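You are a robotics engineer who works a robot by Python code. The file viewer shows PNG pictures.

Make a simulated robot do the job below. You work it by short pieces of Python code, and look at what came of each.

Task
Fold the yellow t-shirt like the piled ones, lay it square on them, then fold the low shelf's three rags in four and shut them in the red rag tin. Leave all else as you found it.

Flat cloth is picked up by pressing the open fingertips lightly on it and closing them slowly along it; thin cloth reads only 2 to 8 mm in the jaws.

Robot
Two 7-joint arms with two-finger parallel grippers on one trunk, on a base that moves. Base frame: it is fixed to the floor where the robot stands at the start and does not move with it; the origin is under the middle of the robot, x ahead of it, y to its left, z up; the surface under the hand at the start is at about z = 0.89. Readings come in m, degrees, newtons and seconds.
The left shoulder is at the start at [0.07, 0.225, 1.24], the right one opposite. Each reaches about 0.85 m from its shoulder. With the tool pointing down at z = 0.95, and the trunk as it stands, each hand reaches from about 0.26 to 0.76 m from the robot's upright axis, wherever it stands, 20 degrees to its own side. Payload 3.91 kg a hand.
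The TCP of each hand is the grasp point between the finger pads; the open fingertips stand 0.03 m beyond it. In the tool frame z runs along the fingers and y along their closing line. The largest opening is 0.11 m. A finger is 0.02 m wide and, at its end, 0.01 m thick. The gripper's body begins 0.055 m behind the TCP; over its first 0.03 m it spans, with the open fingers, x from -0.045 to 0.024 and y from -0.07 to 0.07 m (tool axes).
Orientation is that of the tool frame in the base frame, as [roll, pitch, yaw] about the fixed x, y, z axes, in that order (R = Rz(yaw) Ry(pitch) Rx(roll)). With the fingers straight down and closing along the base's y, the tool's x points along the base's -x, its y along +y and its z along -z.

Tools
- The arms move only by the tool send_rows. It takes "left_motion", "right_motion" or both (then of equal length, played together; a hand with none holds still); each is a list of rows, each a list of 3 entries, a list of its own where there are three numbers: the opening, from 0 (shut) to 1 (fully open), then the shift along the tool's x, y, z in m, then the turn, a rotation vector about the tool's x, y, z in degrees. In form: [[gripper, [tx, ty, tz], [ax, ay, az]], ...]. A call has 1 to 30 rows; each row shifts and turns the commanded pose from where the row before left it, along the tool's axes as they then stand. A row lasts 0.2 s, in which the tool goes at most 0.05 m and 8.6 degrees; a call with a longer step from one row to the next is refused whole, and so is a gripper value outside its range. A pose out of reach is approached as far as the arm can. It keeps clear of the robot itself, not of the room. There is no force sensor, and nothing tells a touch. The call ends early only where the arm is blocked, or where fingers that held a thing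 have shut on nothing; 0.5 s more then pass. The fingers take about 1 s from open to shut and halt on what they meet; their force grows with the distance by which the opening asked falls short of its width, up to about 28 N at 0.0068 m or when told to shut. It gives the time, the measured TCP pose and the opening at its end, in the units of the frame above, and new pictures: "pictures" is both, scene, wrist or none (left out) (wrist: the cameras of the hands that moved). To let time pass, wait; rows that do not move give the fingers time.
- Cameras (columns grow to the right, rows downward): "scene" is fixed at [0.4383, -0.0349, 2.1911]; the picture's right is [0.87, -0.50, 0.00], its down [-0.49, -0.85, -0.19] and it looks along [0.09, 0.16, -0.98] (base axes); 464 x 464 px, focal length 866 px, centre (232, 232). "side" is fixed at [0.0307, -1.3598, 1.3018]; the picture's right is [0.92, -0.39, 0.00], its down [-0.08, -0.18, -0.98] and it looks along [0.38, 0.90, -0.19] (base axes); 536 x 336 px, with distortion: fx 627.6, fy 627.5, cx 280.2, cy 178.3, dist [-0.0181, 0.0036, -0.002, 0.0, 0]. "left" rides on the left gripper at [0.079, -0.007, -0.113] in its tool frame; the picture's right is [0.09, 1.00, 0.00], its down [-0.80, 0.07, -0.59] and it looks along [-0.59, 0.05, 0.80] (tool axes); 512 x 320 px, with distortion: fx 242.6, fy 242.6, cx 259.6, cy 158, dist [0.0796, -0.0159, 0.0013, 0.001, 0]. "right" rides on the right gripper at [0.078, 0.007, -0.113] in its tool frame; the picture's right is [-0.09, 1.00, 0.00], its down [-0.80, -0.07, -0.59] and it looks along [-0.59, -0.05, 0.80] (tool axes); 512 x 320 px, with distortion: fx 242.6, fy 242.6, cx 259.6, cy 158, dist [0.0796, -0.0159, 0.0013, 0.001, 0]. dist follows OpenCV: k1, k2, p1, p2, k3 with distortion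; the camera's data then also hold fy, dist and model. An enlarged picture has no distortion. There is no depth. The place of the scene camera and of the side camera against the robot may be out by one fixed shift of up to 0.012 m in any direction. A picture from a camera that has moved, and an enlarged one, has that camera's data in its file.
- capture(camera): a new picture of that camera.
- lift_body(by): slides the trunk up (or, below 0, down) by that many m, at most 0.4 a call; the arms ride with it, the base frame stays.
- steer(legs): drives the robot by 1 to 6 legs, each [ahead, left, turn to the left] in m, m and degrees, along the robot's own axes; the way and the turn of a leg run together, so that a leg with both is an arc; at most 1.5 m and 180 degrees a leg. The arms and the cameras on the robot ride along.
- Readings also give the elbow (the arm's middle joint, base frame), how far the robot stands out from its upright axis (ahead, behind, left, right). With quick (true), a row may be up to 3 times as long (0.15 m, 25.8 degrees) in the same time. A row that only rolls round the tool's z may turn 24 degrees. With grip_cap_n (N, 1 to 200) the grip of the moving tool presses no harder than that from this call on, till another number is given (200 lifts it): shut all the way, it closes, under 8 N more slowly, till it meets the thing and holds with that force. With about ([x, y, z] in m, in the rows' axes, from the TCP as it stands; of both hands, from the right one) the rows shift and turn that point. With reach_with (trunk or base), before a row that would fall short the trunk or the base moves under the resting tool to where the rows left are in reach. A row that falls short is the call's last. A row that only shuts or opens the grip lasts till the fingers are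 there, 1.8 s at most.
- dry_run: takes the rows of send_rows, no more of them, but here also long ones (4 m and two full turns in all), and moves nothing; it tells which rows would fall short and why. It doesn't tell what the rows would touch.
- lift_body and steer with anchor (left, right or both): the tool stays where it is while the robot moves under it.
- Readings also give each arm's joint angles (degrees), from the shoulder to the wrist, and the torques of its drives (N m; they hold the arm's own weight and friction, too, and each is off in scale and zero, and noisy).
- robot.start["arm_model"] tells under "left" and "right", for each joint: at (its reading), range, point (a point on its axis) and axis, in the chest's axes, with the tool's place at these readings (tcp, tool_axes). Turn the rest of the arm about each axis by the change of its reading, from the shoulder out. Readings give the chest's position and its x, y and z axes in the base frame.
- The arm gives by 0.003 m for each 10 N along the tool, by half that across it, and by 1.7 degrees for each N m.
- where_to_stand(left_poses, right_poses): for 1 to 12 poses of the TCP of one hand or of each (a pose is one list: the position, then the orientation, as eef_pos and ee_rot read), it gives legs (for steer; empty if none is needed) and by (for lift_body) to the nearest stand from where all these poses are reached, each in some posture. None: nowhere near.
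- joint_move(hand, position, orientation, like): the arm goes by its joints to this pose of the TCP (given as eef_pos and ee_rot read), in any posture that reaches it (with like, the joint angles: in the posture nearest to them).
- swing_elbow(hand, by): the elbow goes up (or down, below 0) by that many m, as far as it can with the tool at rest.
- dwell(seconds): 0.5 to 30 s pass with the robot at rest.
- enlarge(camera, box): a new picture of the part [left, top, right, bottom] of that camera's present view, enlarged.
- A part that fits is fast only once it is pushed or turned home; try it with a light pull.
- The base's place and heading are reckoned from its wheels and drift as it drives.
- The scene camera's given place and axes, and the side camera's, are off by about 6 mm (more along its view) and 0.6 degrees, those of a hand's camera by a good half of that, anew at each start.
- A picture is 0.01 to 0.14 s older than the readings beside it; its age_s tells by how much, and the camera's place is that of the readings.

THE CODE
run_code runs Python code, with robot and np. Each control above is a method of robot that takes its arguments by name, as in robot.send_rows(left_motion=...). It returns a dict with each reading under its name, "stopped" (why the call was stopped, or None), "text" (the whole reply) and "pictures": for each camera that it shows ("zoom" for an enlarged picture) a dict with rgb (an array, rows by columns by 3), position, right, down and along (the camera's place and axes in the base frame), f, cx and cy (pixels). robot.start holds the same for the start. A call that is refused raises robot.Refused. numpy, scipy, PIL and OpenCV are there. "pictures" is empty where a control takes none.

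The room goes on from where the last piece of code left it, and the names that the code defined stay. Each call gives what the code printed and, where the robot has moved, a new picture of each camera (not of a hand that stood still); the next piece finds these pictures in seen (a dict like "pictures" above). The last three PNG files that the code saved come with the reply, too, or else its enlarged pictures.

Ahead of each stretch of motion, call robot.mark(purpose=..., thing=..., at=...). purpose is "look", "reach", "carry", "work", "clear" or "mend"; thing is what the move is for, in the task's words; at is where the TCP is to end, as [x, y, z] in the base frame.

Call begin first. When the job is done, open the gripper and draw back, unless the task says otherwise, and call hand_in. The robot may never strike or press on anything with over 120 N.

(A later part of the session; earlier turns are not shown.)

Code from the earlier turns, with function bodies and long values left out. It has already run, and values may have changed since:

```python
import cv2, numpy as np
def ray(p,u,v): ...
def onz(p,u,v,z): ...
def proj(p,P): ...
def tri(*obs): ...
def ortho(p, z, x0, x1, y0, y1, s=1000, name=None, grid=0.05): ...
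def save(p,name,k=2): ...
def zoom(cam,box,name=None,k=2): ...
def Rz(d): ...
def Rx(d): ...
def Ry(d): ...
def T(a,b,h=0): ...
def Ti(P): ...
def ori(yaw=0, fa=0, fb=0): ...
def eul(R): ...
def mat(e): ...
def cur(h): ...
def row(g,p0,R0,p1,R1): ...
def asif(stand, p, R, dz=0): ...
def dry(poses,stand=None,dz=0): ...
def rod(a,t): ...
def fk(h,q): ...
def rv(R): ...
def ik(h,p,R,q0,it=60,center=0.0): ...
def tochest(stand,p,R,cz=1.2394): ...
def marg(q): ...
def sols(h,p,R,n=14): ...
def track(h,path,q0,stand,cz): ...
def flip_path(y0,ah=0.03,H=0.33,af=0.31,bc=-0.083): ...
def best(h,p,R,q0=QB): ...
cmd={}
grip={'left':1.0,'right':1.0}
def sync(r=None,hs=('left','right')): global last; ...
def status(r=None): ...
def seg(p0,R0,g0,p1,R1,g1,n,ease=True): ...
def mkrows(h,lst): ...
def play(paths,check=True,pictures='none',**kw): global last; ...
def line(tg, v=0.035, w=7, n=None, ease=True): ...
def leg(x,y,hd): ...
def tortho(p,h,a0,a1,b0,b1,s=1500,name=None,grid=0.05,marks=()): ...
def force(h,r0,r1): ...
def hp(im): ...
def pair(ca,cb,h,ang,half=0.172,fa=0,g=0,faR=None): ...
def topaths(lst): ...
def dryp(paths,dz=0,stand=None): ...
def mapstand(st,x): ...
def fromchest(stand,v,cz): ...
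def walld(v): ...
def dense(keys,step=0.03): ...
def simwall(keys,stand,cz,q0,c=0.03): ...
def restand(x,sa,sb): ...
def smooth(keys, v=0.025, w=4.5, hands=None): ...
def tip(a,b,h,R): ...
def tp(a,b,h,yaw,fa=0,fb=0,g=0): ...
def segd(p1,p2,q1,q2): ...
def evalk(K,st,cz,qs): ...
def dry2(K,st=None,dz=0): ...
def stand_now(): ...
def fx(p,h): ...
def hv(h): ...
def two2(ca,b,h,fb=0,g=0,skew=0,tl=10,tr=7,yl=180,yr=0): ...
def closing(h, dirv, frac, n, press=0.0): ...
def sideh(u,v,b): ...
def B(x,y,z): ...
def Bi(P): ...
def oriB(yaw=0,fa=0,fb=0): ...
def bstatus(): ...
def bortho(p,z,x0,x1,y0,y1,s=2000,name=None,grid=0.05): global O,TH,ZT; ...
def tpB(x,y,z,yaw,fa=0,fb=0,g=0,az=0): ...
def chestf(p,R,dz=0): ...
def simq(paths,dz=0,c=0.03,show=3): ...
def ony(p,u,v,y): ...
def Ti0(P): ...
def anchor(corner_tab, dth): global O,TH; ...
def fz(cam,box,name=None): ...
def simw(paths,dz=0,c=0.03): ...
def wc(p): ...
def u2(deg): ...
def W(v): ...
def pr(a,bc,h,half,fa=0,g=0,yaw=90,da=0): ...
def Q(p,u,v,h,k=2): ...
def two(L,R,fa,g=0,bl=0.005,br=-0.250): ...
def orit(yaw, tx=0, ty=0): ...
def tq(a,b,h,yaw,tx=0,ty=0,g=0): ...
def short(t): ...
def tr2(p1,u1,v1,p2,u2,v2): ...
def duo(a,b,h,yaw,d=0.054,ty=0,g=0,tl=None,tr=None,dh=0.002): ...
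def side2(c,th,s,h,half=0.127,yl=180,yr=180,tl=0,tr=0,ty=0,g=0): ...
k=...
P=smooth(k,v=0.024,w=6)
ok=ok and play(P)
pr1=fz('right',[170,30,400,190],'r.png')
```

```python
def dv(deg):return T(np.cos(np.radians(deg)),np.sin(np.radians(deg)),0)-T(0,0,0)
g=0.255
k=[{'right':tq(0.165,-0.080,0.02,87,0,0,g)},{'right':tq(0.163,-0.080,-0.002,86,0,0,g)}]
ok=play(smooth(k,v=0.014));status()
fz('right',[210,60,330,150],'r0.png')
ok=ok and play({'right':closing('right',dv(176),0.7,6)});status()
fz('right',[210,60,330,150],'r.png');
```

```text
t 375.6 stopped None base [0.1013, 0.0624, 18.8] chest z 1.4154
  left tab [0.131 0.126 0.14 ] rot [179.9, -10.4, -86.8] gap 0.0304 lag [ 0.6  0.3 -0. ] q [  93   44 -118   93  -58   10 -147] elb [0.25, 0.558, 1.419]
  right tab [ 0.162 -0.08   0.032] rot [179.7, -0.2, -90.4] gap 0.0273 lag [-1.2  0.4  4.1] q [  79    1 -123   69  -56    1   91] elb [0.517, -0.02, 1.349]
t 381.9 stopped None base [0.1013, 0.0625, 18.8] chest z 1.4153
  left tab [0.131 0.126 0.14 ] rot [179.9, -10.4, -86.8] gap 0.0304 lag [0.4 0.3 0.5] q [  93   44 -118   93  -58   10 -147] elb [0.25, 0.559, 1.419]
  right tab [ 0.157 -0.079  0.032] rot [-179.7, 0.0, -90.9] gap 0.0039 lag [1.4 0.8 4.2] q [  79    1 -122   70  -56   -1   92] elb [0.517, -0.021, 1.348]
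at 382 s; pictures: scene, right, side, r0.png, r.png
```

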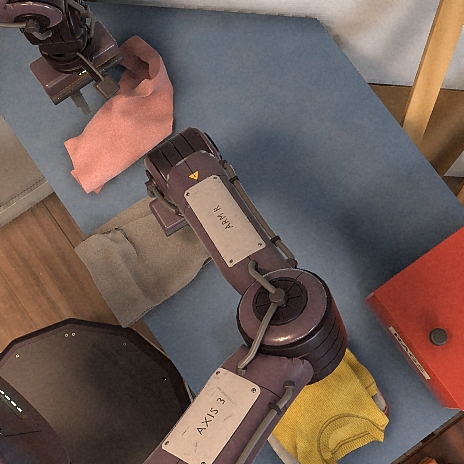

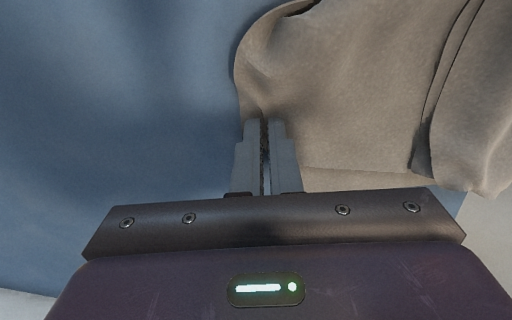

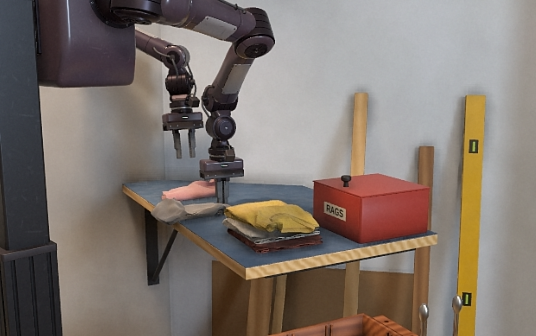

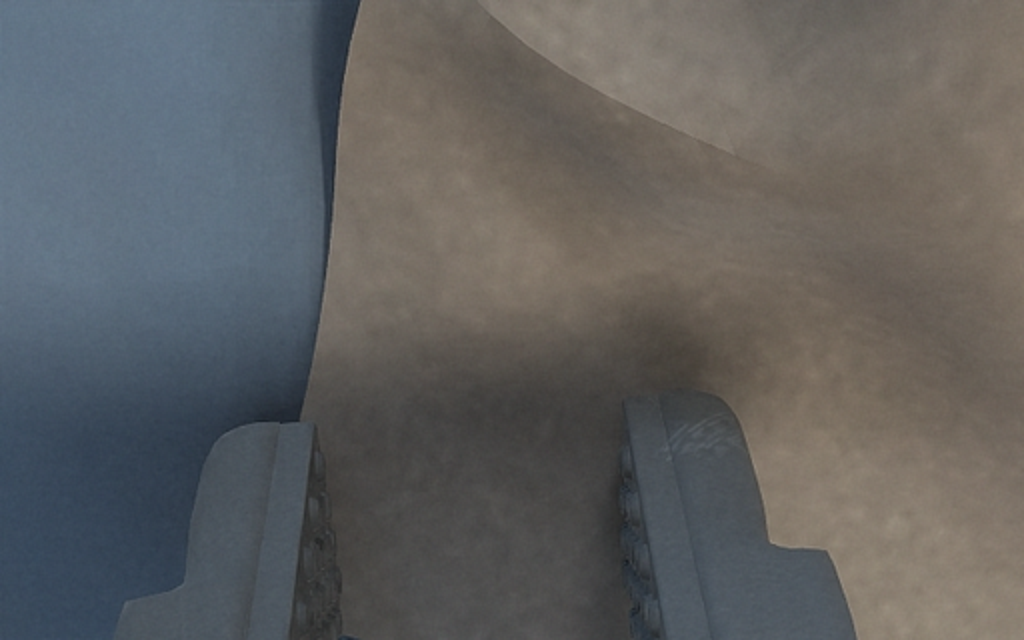

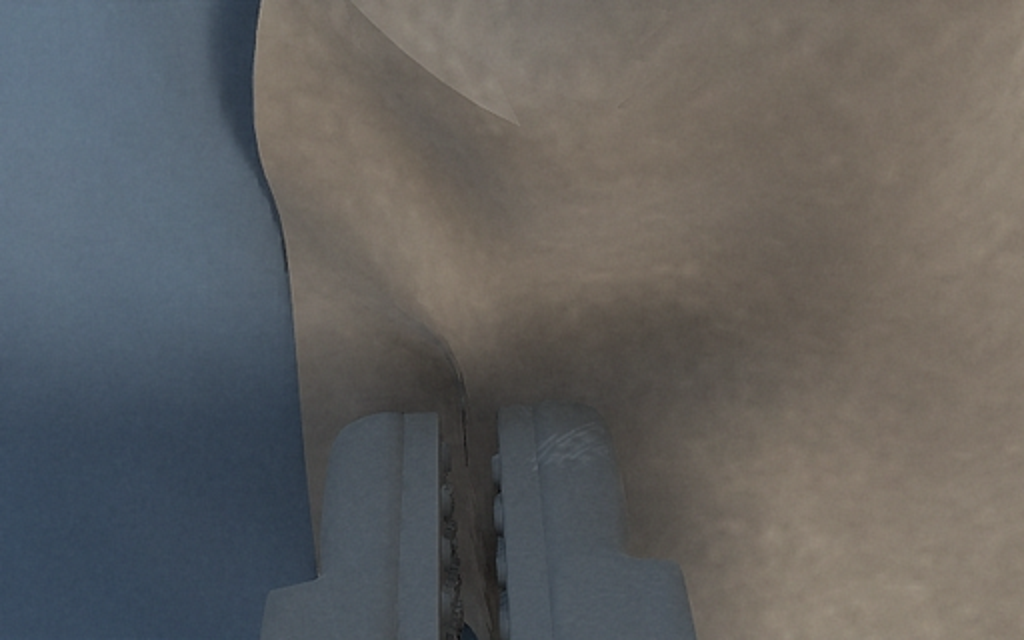

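```python
robot.mark(purpose='work',thing='grey rag (spread)',at=list(T(0.19,-0.2,0.1)))
k=[{'right':tq(0.158,-0.085,0.025,86),'left':tq(0.13,0.12,0.11,90,-10,0,0.28)},
   {'right':tq(0.175,-0.14,0.07,72),'left':tq(0.132,0.07,0.095,90,-6,0,0.28)},
   {'right':tq(0.205,-0.215,0.075,55),'left':tq(0.138,-0.012,0.055,90,0,0,0.28)}]
P=smooth(k,v=0.02,w=5);simw(P)
ok=play(P);status()
pl1=fz('left',[150,10,400,190],'l.png');pr1=fz('right',[170,30,400,190],'r.png')
zoom('side',[120,130,300,240],'d.png');
```

```text
right err 0.000 marg 21 elbow-wall 0.539 wrist-wall 0.341 cam-wall 0.418 [  87.   29. -117.   92.  -62.   -3.  113.]
left err 0.000 marg 23 elbow-wall 0.102 wrist-wall 0.177 cam-wall 0.256 [  85.   19. -118.   88.  -60.   -3. -127.]
t 385.4 stopped None base [0.1013, 0.0625, 18.8] chest z 1.4177
  left tab [ 0.138 -0.012  0.085] rot [-180.0, -0.1, -86.8] gap 0.0304 lag [-0.2  0.1 -0.1] q [  85   20 -118   88  -60   -4 -126] elb [0.344, 0.47, 1.3839]
  right tab [ 0.205 -0.215  0.106] rot [179.9, -0.2, -121.6] gap 0.002 lag [-0.   0.   0.6] q [  88   29 -117   93  -62   -3  114] elb [0.542, -0.164, 1.398]
at 385 s; pictures: scene, right, left, side, l.png, r.png, d.png
```

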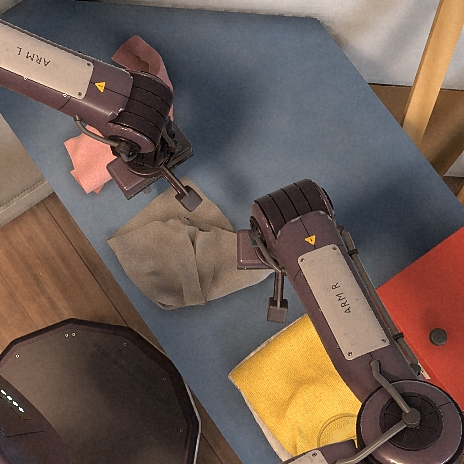

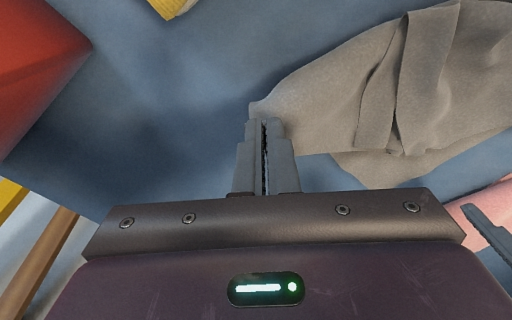

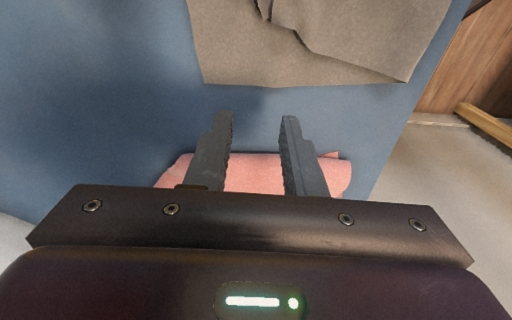

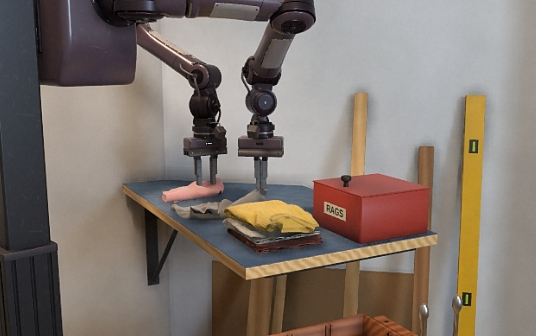

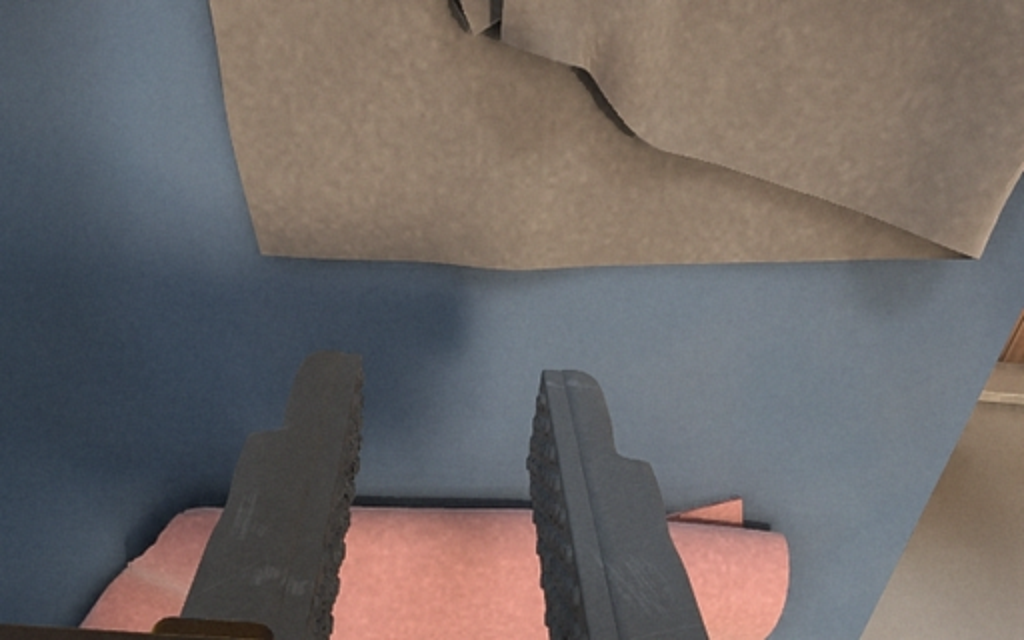

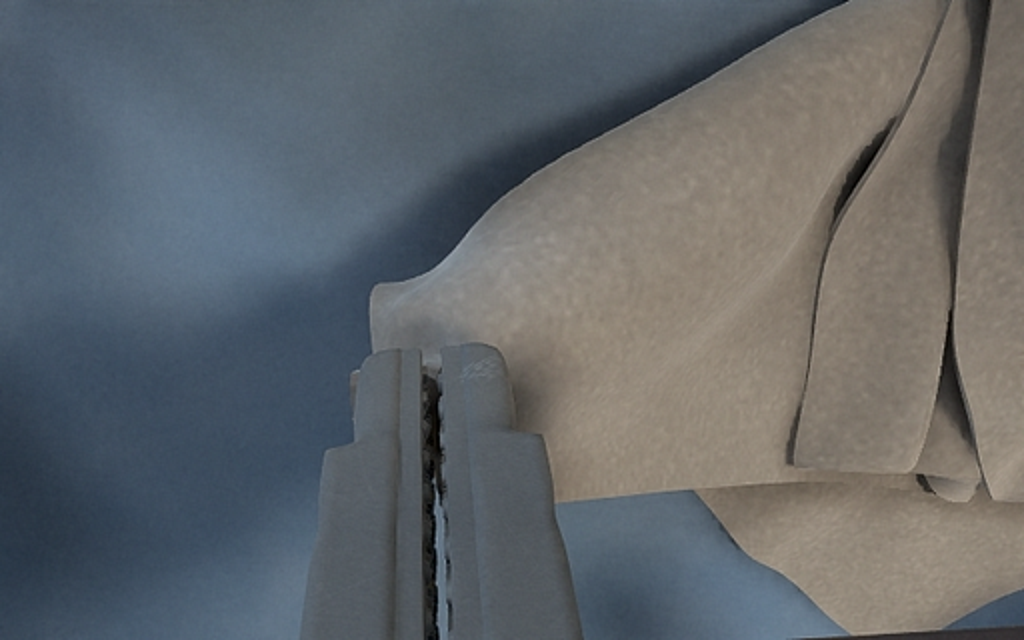

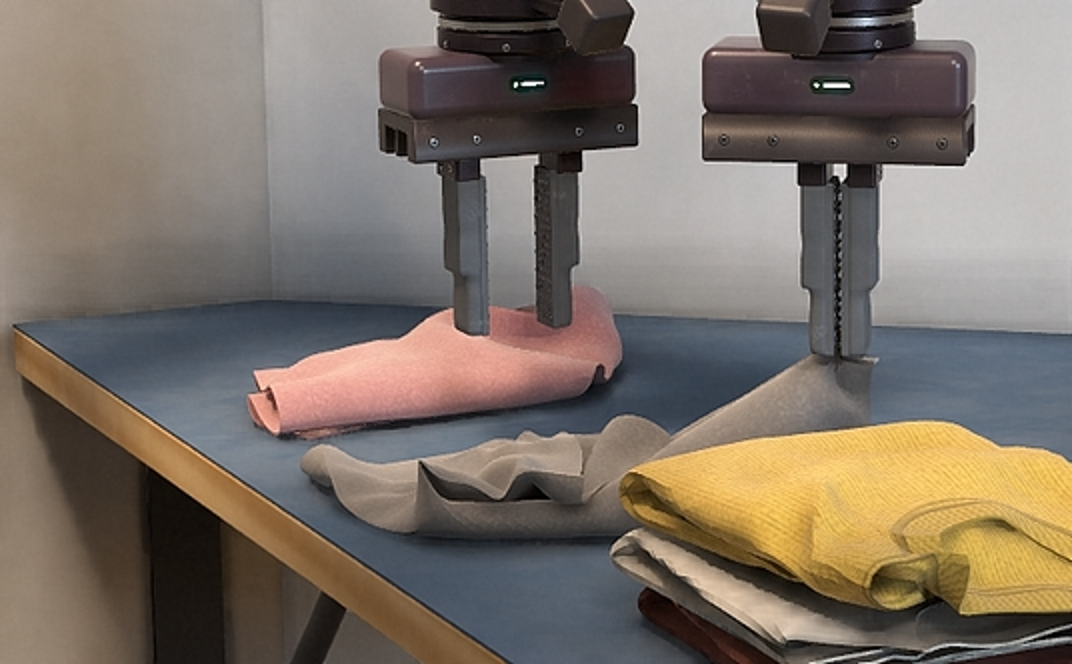

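```python
c=Q(pl1,261,255,0.002);e=Q(pl1,225,100,0.002);l=Q(pl1,450,266,0.002);print(c,e,l)
ang=np.degrees(np.arctan2(e[1]-c[1],e[0]-c[0]))+90;print('edge normal',ang)
def corner_pose(c,nrm,side,g=0.27,over=0.006,inb=0.011):
    n=np.array([np.cos(np.radians(nrm)),np.sin(np.radians(nrm))]);t=side*np.array([-n[1],n[0]])
    return np.array(c[:2])-n*(over+g*0.055)+t*inb
g=0.27;cc=corner_pose(c,ang,-1,g);print(cc)
robot.mark(purpose='reach',thing='grey rag second corner',at=list(T(cc[0],cc[1],0.03)))
k=[{'left':tq(cc[0]-0.002,cc[1],0.022,90+ang,0,0,g)},{'left':tq(cc[0],cc[1],-0.0015,90+ang,0,0,g)}]
ok=play(smooth(k,v=0.016));status()
fz('left',[210,60,330,150],'l0.png')
ok=ok and play({'left':closing('left',dv(180+ang),0.7,6)});status()
fz('left',[210,60,330,150],'l.png');
```

```text
[ 0.181 -0.017  0.002] [ 0.187 -0.049  0.002] [ 0.138 -0.019  0.002]
edge normal 10.619655276155143
[ 0.163 -0.032]
t 387.1 stopped None base [0.1013, 0.0625, 18.8] chest z 1.4178
  left tab [ 0.162 -0.032  0.032] rot [180.0, -0.2, -76.5] gap 0.0304 lag [-0.2 -0.3  3. ] q [  77   11 -118   73  -57   -4 -122] elb [0.359, 0.43, 1.343]
  right tab [ 0.204 -0.215  0.106] rot [179.9, -0.1, -121.6] gap 0.002 lag [-0.6 -0.3  0.7] q [  88   29 -117   92  -62   -3  114] elb [0.542, -0.164, 1.398]
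t 389.5 stopped None base [0.1013, 0.0625, 18.8] chest z 1.4177
  left tab [ 0.155 -0.034  0.032] rot [-179.9, -0.4, -76.4] gap 0.0 lag [ 0.7 -0.6  3.1] q [  77   12 -118   75  -57   -5 -121] elb [0.356, 0.4349, 1.343]
  right tab [ 0.205 -0.215  0.106] rot [179.9, -0.2, -121.6] gap 0.002 lag [-0.3 -0.3  0.6] q [  88   29 -117   92  -62   -3  114] elb [0.542, -0.164, 1.398]
at 390 s; pictures: scene, left, side, l0.png, l.png
```

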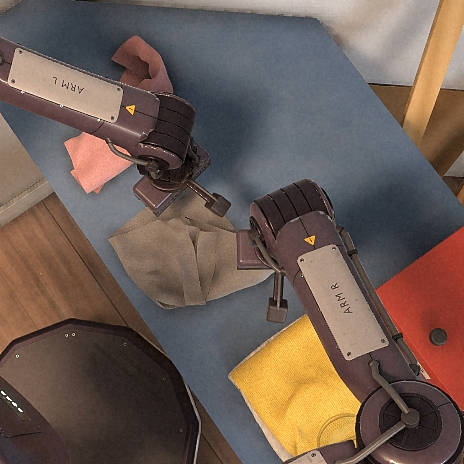

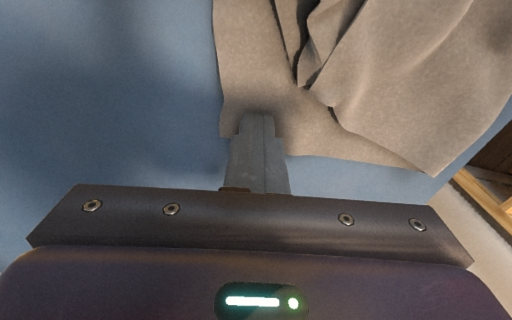

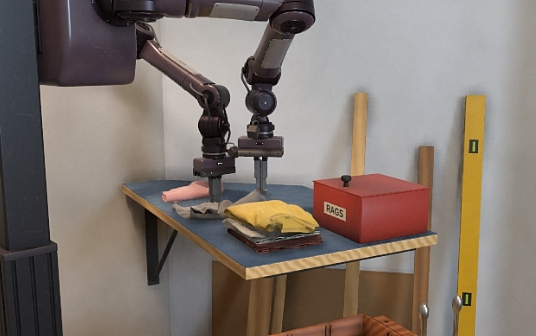

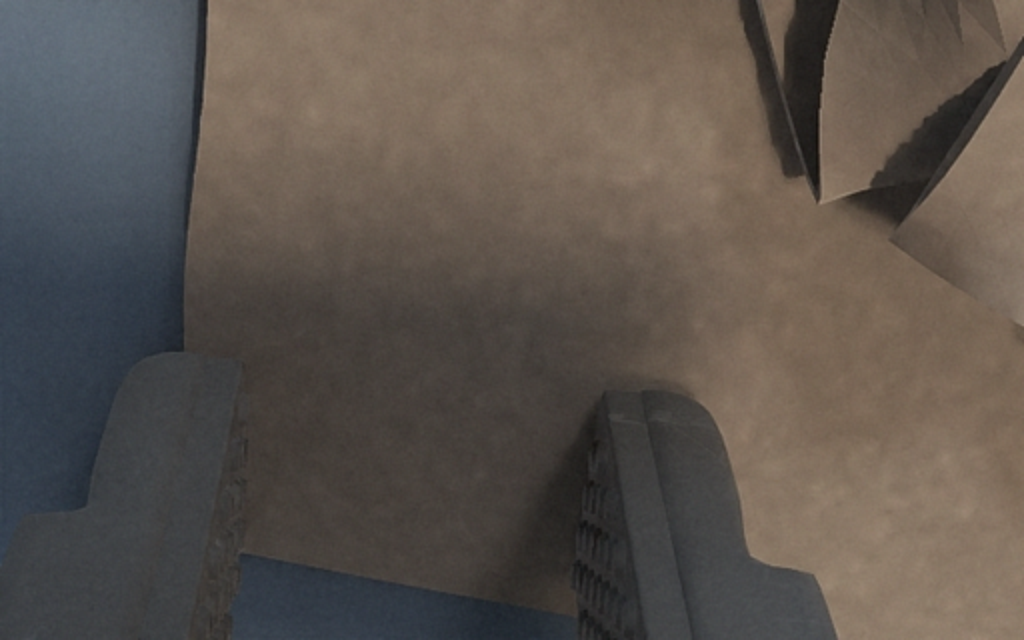

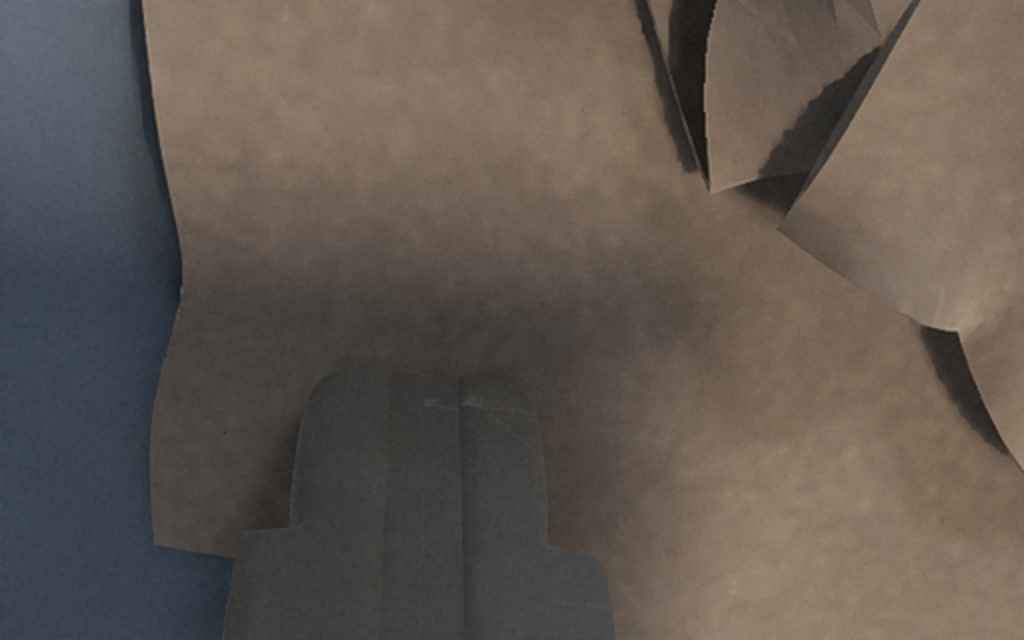

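```python
pl1=fz('left',[210,60,330,150]);c=Q(pl1,155,544,0.002);e=Q(pl1,150,50,0.002);print(c,e)
ang=8;g=0.38;cc=corner_pose(c,ang,-1,g,over=0.006,inb=0.011);print(cc)
robot.mark(purpose='mend',thing='grey rag second corner',at=list(T(cc[0],cc[1],0.03)))
k=[{'left':tq(0.155,-0.034,0.012,90+ang,0,0,0.0)},{'left':tq(cc[0],cc[1],0.016,90+ang,0,0,g)},{'left':tq(cc[0],cc[1],0.014,90+ang,0,0,g)},{'left':tq(cc[0],cc[1],-0.0022,90+ang,0,0,g)}]
ok=play(smooth(k,v=0.008));status()
fz('left',[210,60,330,150],'l0.png')
ok=ok and play({'left':closing('left',dv(180+ang),0.5,9)});status()
fz('left',[210,60,330,150],'l.png');
```

```text
[ 0.177 -0.019  0.002] [ 0.185 -0.064  0.002]
[ 0.152 -0.034]
t 391.2 stopped None base [0.1013, 0.0625, 18.8] chest z 1.4179
  left tab [ 0.152 -0.034  0.032] rot [179.9, -0.2, -79.1] gap 0.0421 lag [ 0.3 -0.7  3.7] q [  77   12 -118   76  -57   -4 -123] elb [0.357, 0.434, 1.3441]
  right tab [ 0.204 -0.215  0.106] rot [179.9, -0.1, -121.6] gap 0.002 lag [-1.  -0.4  1. ] q [  88   29 -117   92  -62   -3  114] elb [0.542, -0.164, 1.398]
t 398.1 stopped None base [0.1013, 0.0625, 18.8] chest z 1.4177
  left tab [ 0.145 -0.036  0.032] rot [-179.6, -0.1, -79.1] gap 0.0051 lag [ 2.4 -0.7  3.7] q [  78   13 -118   78  -57   -6 -122] elb [0.355, 0.438, 1.344]
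  right tab [ 0.205 -0.215  0.106] rot [179.8, -0.2, -121.6] gap 0.002 lag [-0.2 -0.3  0.6] q [  88   29 -117   92  -62   -3  114] elb [0.542, -0.164, 1.398]
at 398 s; pictures: scene, left, side, l0.png, l.png
```

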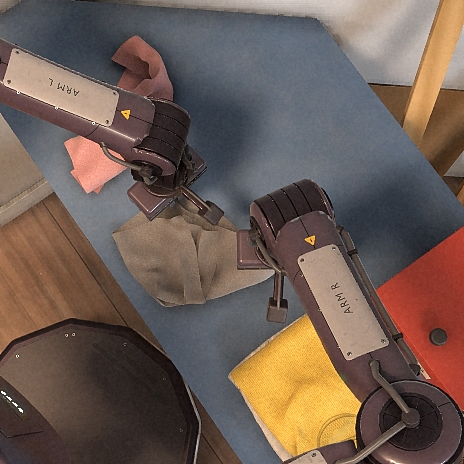

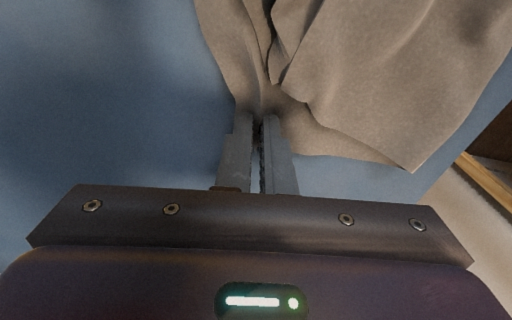

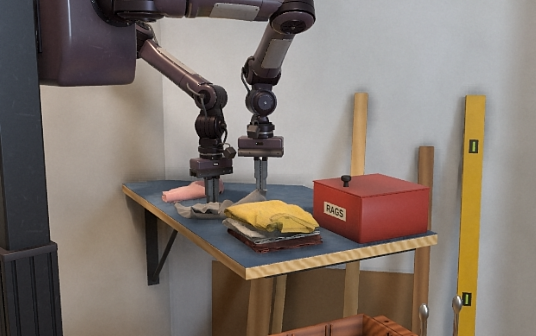

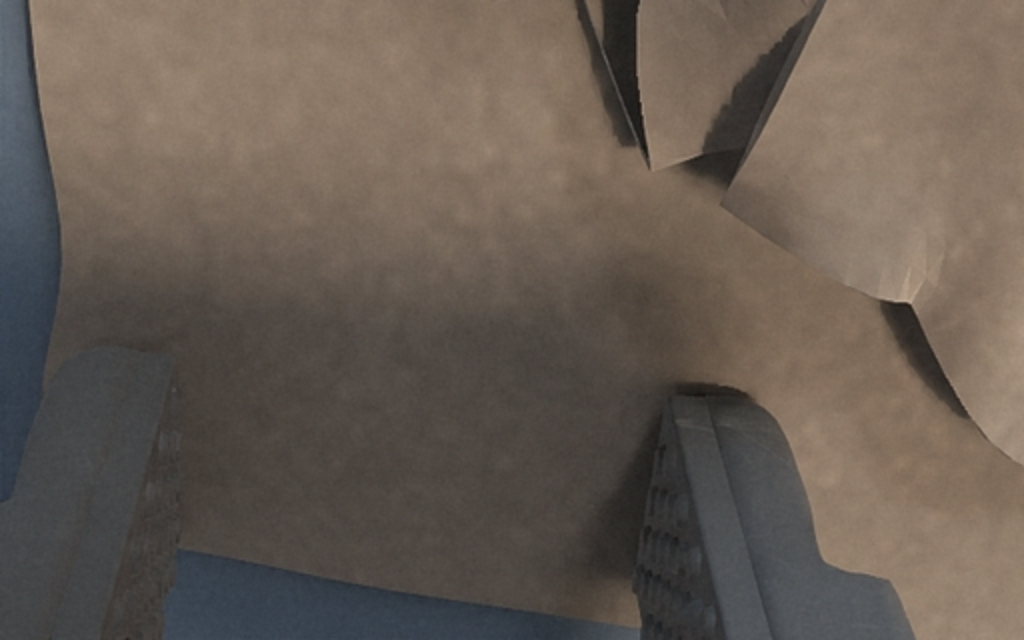

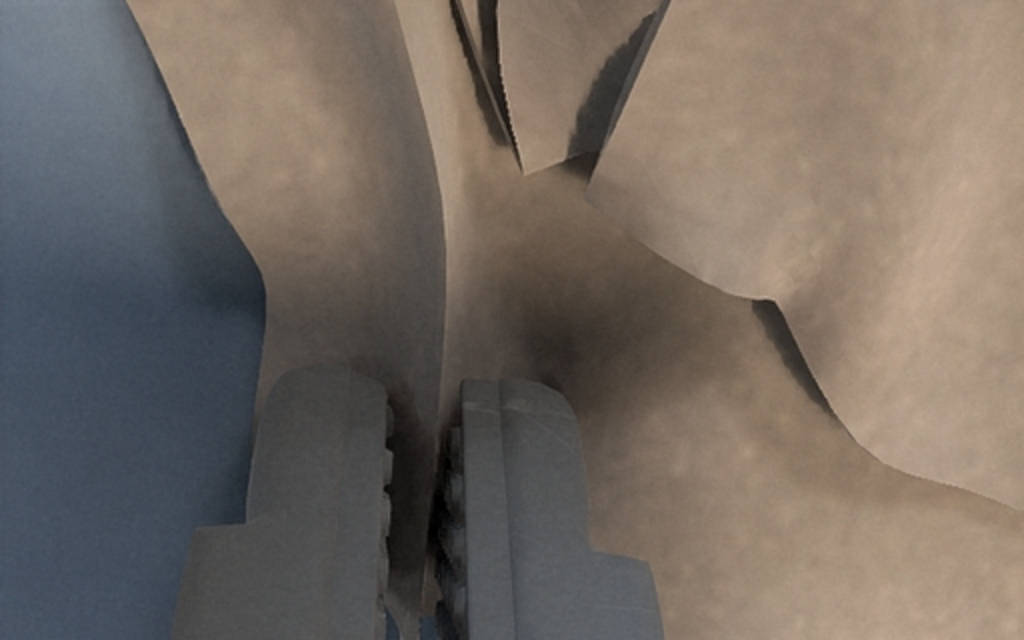

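```python
def line(c,ang,half,h,yl,yr,tl=0,tr=0,tyl=0,tyr=0,g=0,hl=None):
    u=np.array([np.cos(np.radians(ang)),np.sin(np.radians(ang))]);L=np.array(c)-half*u;R=np.array(c)+half*u
    return {'left':tq(L[0],L[1],h if hl is None else hl,yl,tl,tyl,g),'right':tq(R[0],R[1],h,yr,tr,tyr,g)}
robot.mark(purpose='work',thing='grey rag (spread)',at=list(T(0.32,-0.01,0.33)))
k=[line((0.177,-0.125),-69,0.097,0.09,102,52,hl=0.04),line((0.185,-0.11),-58,0.107,0.135,118,44,hl=0.125),line((0.19,-0.065),-33,0.118,0.225,147,32,0,4),line((0.195,0.0),-5,0.123,0.30,175,21,0,8)]
P=smooth(k,v=0.028,w=6);simw(P)
ok=play(P);status()
zoom('side',[120,50,330,235],'d.png');save(hv('left'),'l.png',2)
```

```text
left err 0.000 marg 7 elbow-wall 0.138 wrist-wall 0.313 cam-wall 0.271 [ 120.   36. -111.  120.  -76.   20.  -28.]
right err 0.000 marg 9 elbow-wall 0.512 wrist-wall 0.194 cam-wall 0.286 [ 107.  -13. -119.   40.  -75.   30.  140.]
t 402.7 stopped None base [0.1013, 0.0625, 18.8] chest z 1.4158
  left tab [0.073 0.012 0.331] rot [179.8, 0.2, -1.9] gap 0.0023 lag [0.2 1.6 0.6] q [ 125   34 -114  121  -72   22  -27] elb [0.255, 0.515, 1.556]
  right tab [ 0.311 -0.011  0.33 ] rot [-180.0, 8.1, -155.5] gap 0.0016 lag [-2.6  1.5  0.5] q [ 108  -10 -118   45  -75   28  141] elb [0.487, 0.0289, 1.498]
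at 403 s; pictures: scene, right, left, side, d.png, l.png
```

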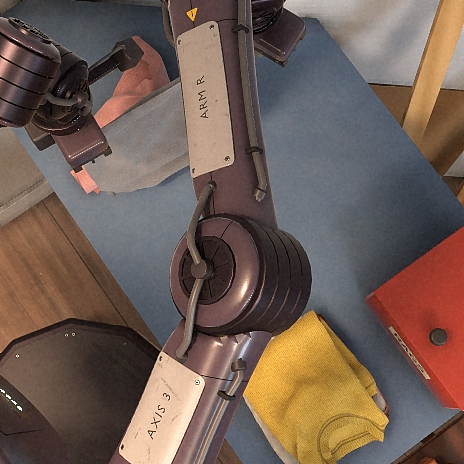

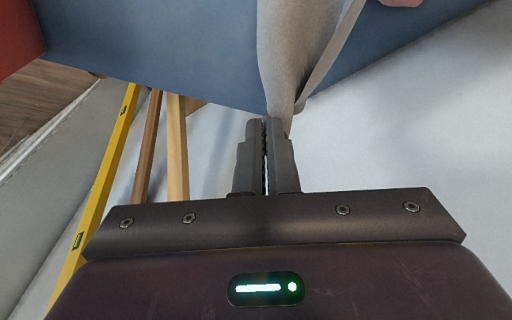

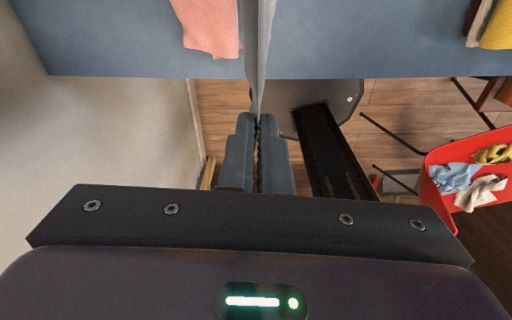

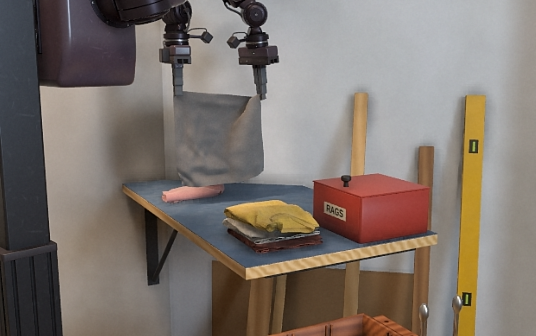

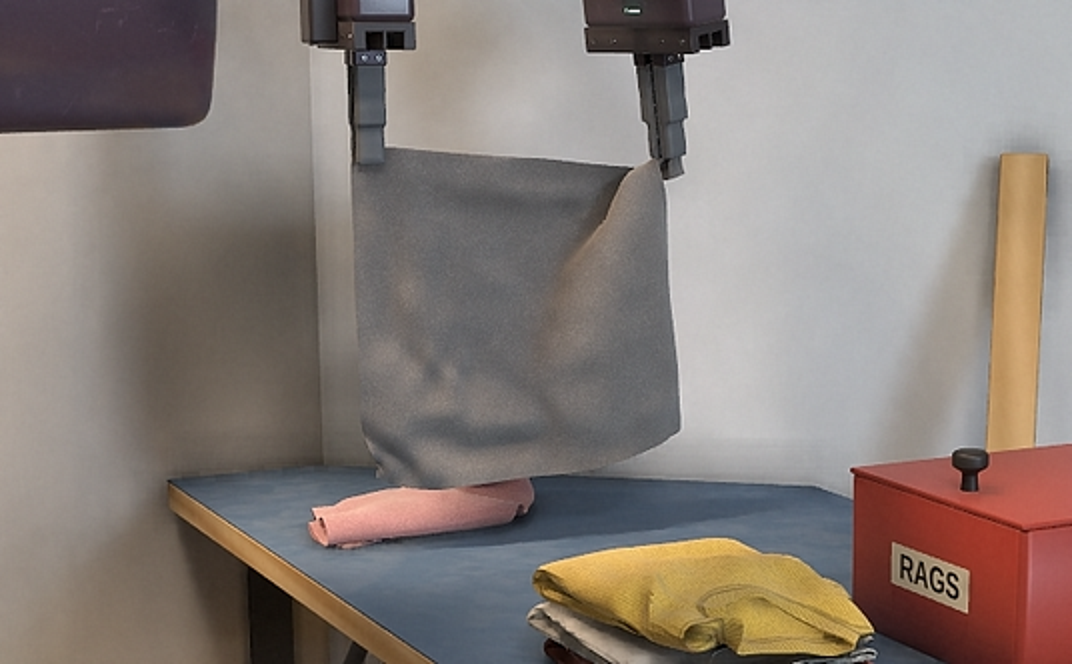

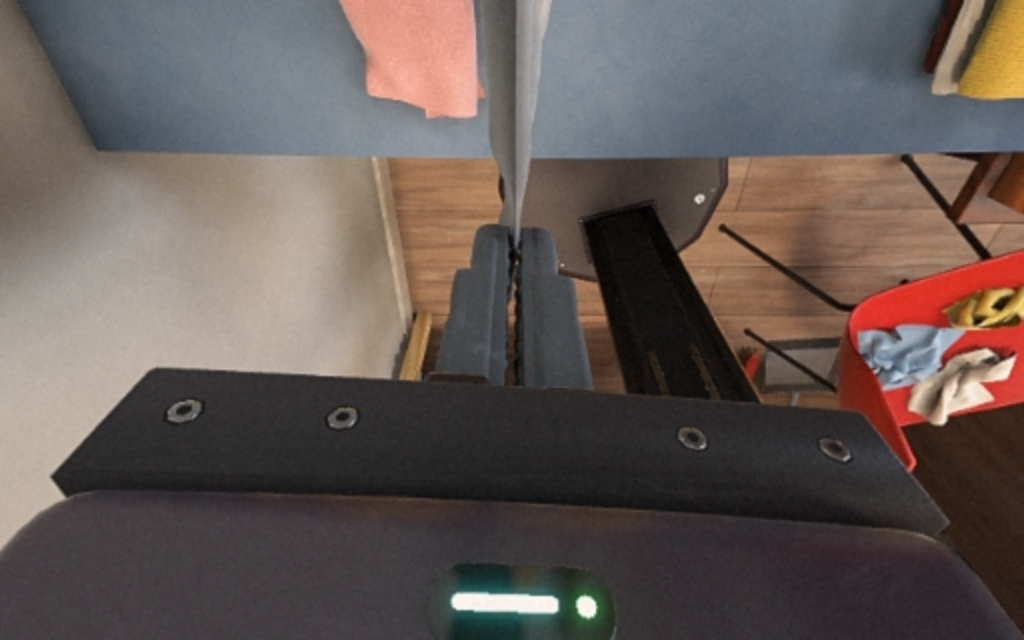

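```python
pd_=fz('side',[120,50,330,235])
def onb(p,u,v,b,k=2):
    o,d=ray(p,u/k,v/k);o_=Ti(o);d_=Ti(o+d)-o_;return np.round(o_+d_*(b-o_[1])/d_[1],3)
for uv in ((355,165),(385,148),(630,168),(660,160),(680,432),(620,462),(440,488),(378,478)):print(uv,onb(pd_,*uv,0.0))
zoom('side',[235,80,285,125],'d.png');fz('right',[200,0,400,160],'r.png');
```

```text
(355, 165) [0.069 0.    0.304]
(385, 148) [0.093 0.    0.316]
(630, 168) [0.296 0.    0.294]
(660, 160) [0.323 0.    0.3  ]
(680, 432) [0.34  0.    0.078]
(620, 462) [0.285 0.    0.058]
(440, 488) [0.129 0.    0.052]
(378, 478) [0.079 0.    0.065]
at 405 s; pictures: d.png, r.png
```

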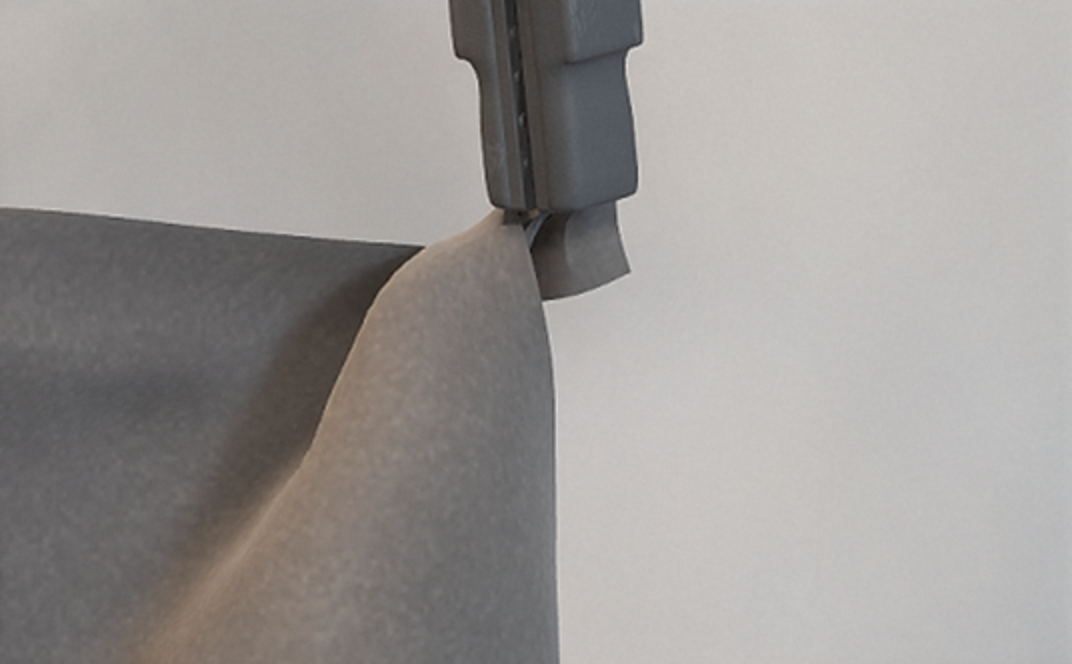

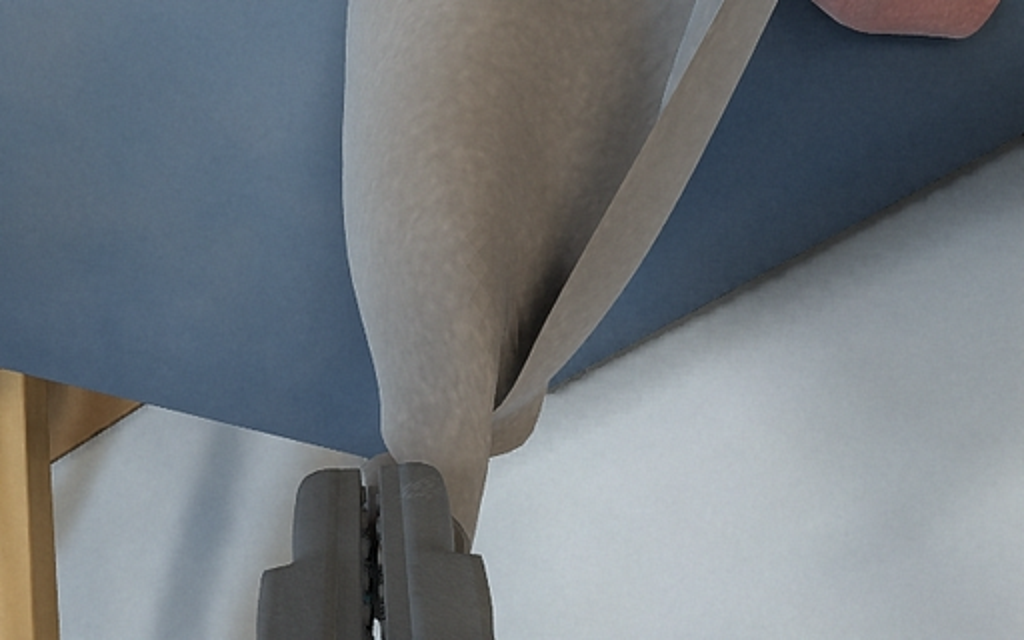

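```python
robot.mark(purpose='mend',thing='grey rag corner (untwist)',at=list(cmd['right'][0]))
def roll(h,dy,n=None):
    p,R=cmd[h];n=n or int(np.ceil(abs(dy)/19))+1
    s=np.arange(1,n+1)/n;s=0.75*s+0.25*(3*s*s-2*s**3)
    return [(p,R@Rz(-dy*x),grip[h]) for x in s]
ok=play({'right':roll('right',165)});status()
zoom('side',[225,80,290,135],'d.png');fz('right',[160,0,400,170],'r.png');zoom('side',[120,50,330,235],'d2.png');
```

```text
t 407.7 stopped None base [0.1013, 0.0625, 18.8] chest z 1.4148
  left tab [0.073 0.013 0.331] rot [179.8, 0.2, -1.9] gap 0.0023 lag [0.2 1.7 0.5] q [ 125   34 -114  121  -72   22  -27] elb [0.254, 0.515, 1.555]
  right tab [ 0.311 -0.011  0.33 ] rot [-177.8, -7.8, 9.5] gap 0.0016 lag [-2.8  1.   0.1] q [ 114  -11 -128   52  -64   37  -14] elb [0.479, 0.028, 1.521]
at 408 s; pictures: scene, right, side, d.png, r.png, d2.png
```

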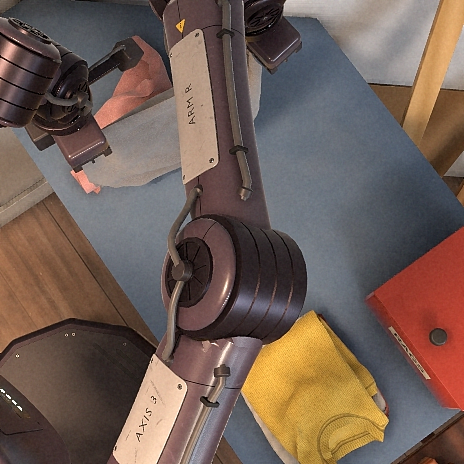

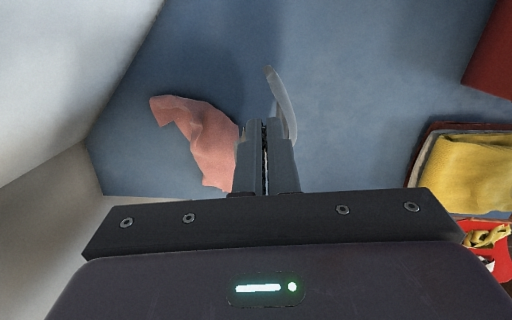

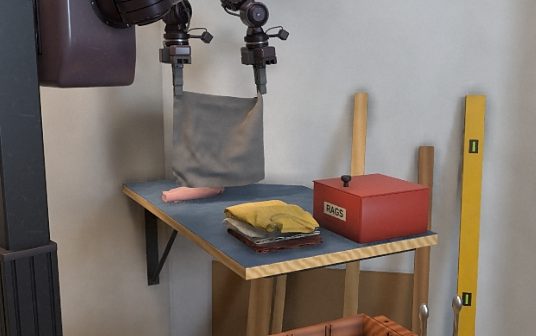

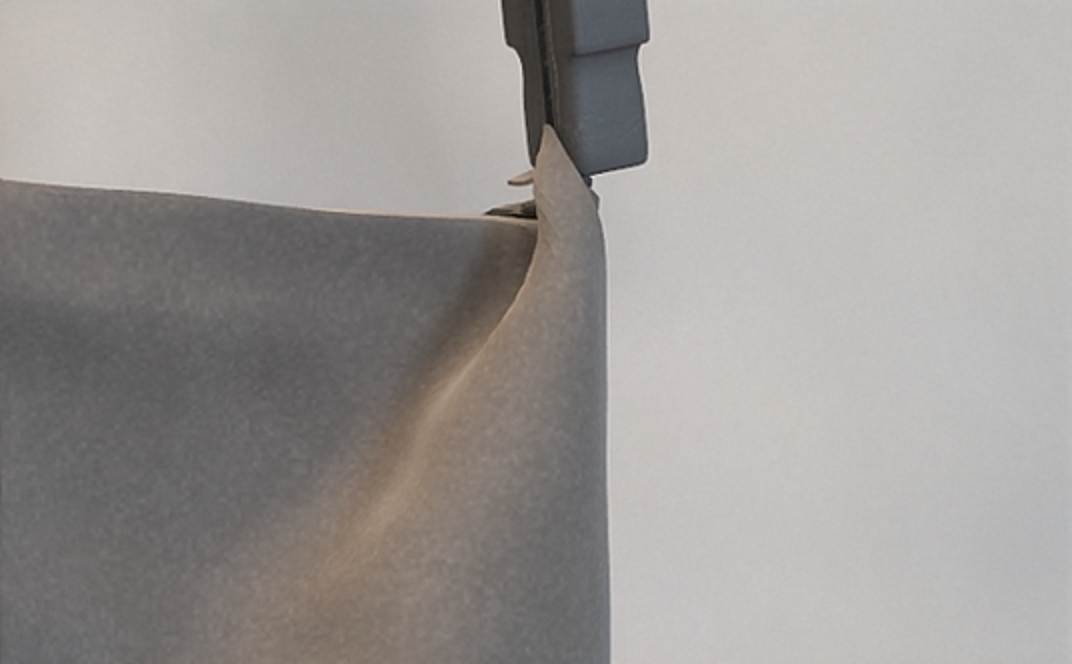

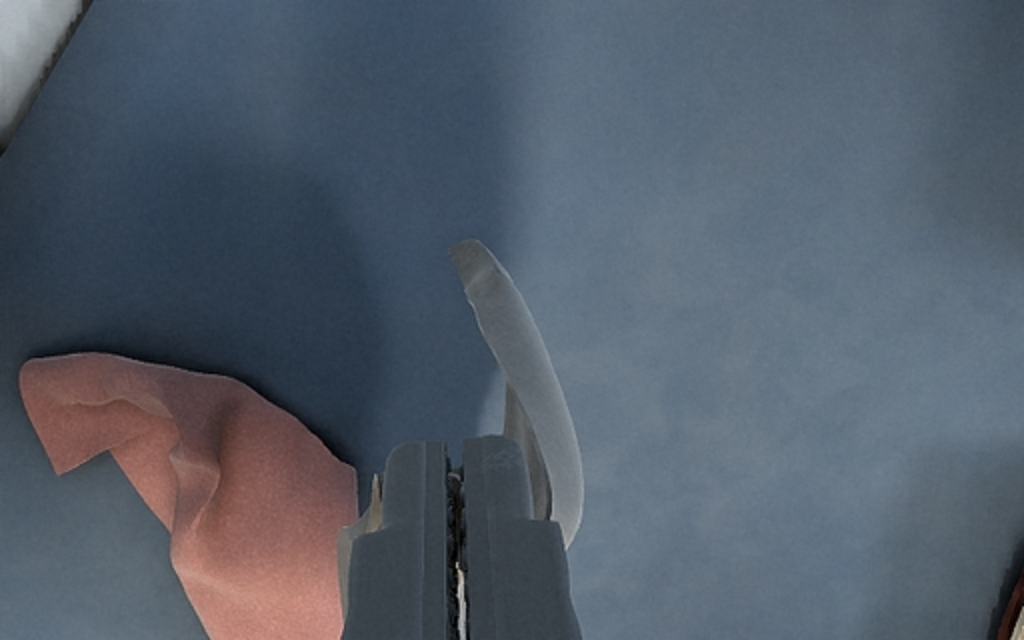

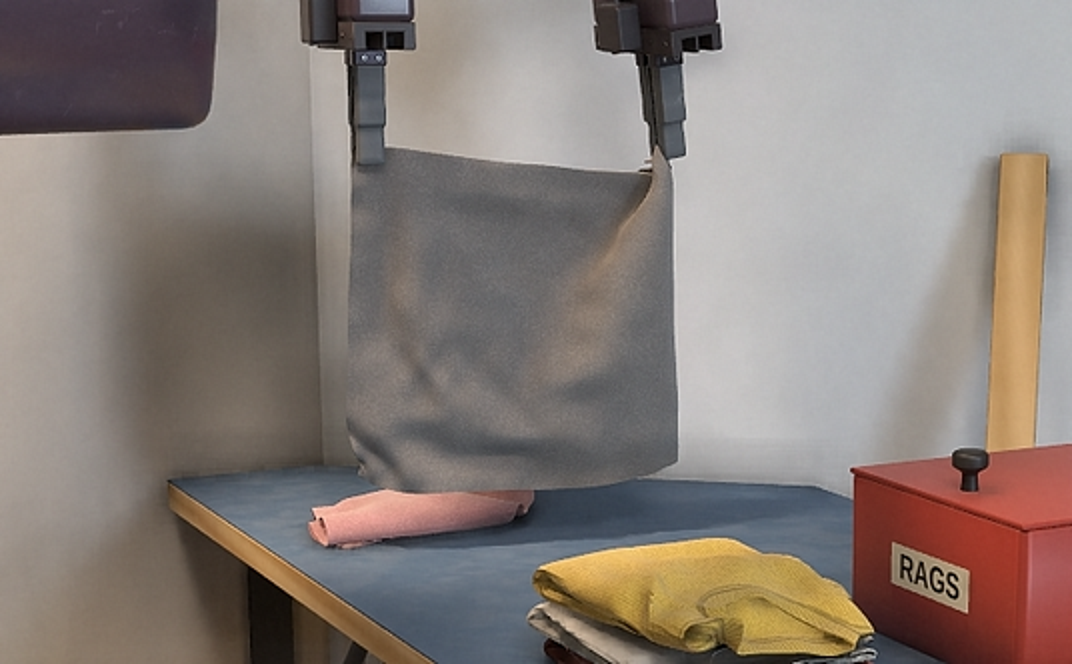

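```python
ok=play({'right':roll('right',135)});status()
zoom('side',[225,80,290,135],'d.png');fz('right',[160,0,400,170],'r.png');pd_=fz('side',[120,50,330,235],'d2.png');
```

```text
t 411.0 stopped None base [0.1013, 0.0625, 18.8] chest z 1.4158
  left tab [0.073 0.013 0.331] rot [179.8, 0.2, -1.9] gap 0.0023 lag [0.2 1.7 0.5] q [ 125   34 -114  121  -72   22  -27] elb [0.255, 0.515, 1.555]
  right tab [ 0.311 -0.011  0.33 ] rot [173.2, 4.2, 144.4] gap 0.0016 lag [-2.4  1.2  0.7] q [ 116  -12 -134   54  -57   42 -144] elb [0.471, 0.031, 1.533]
at 412 s; pictures: scene, right, side, d.png, r.png, d2.png
```

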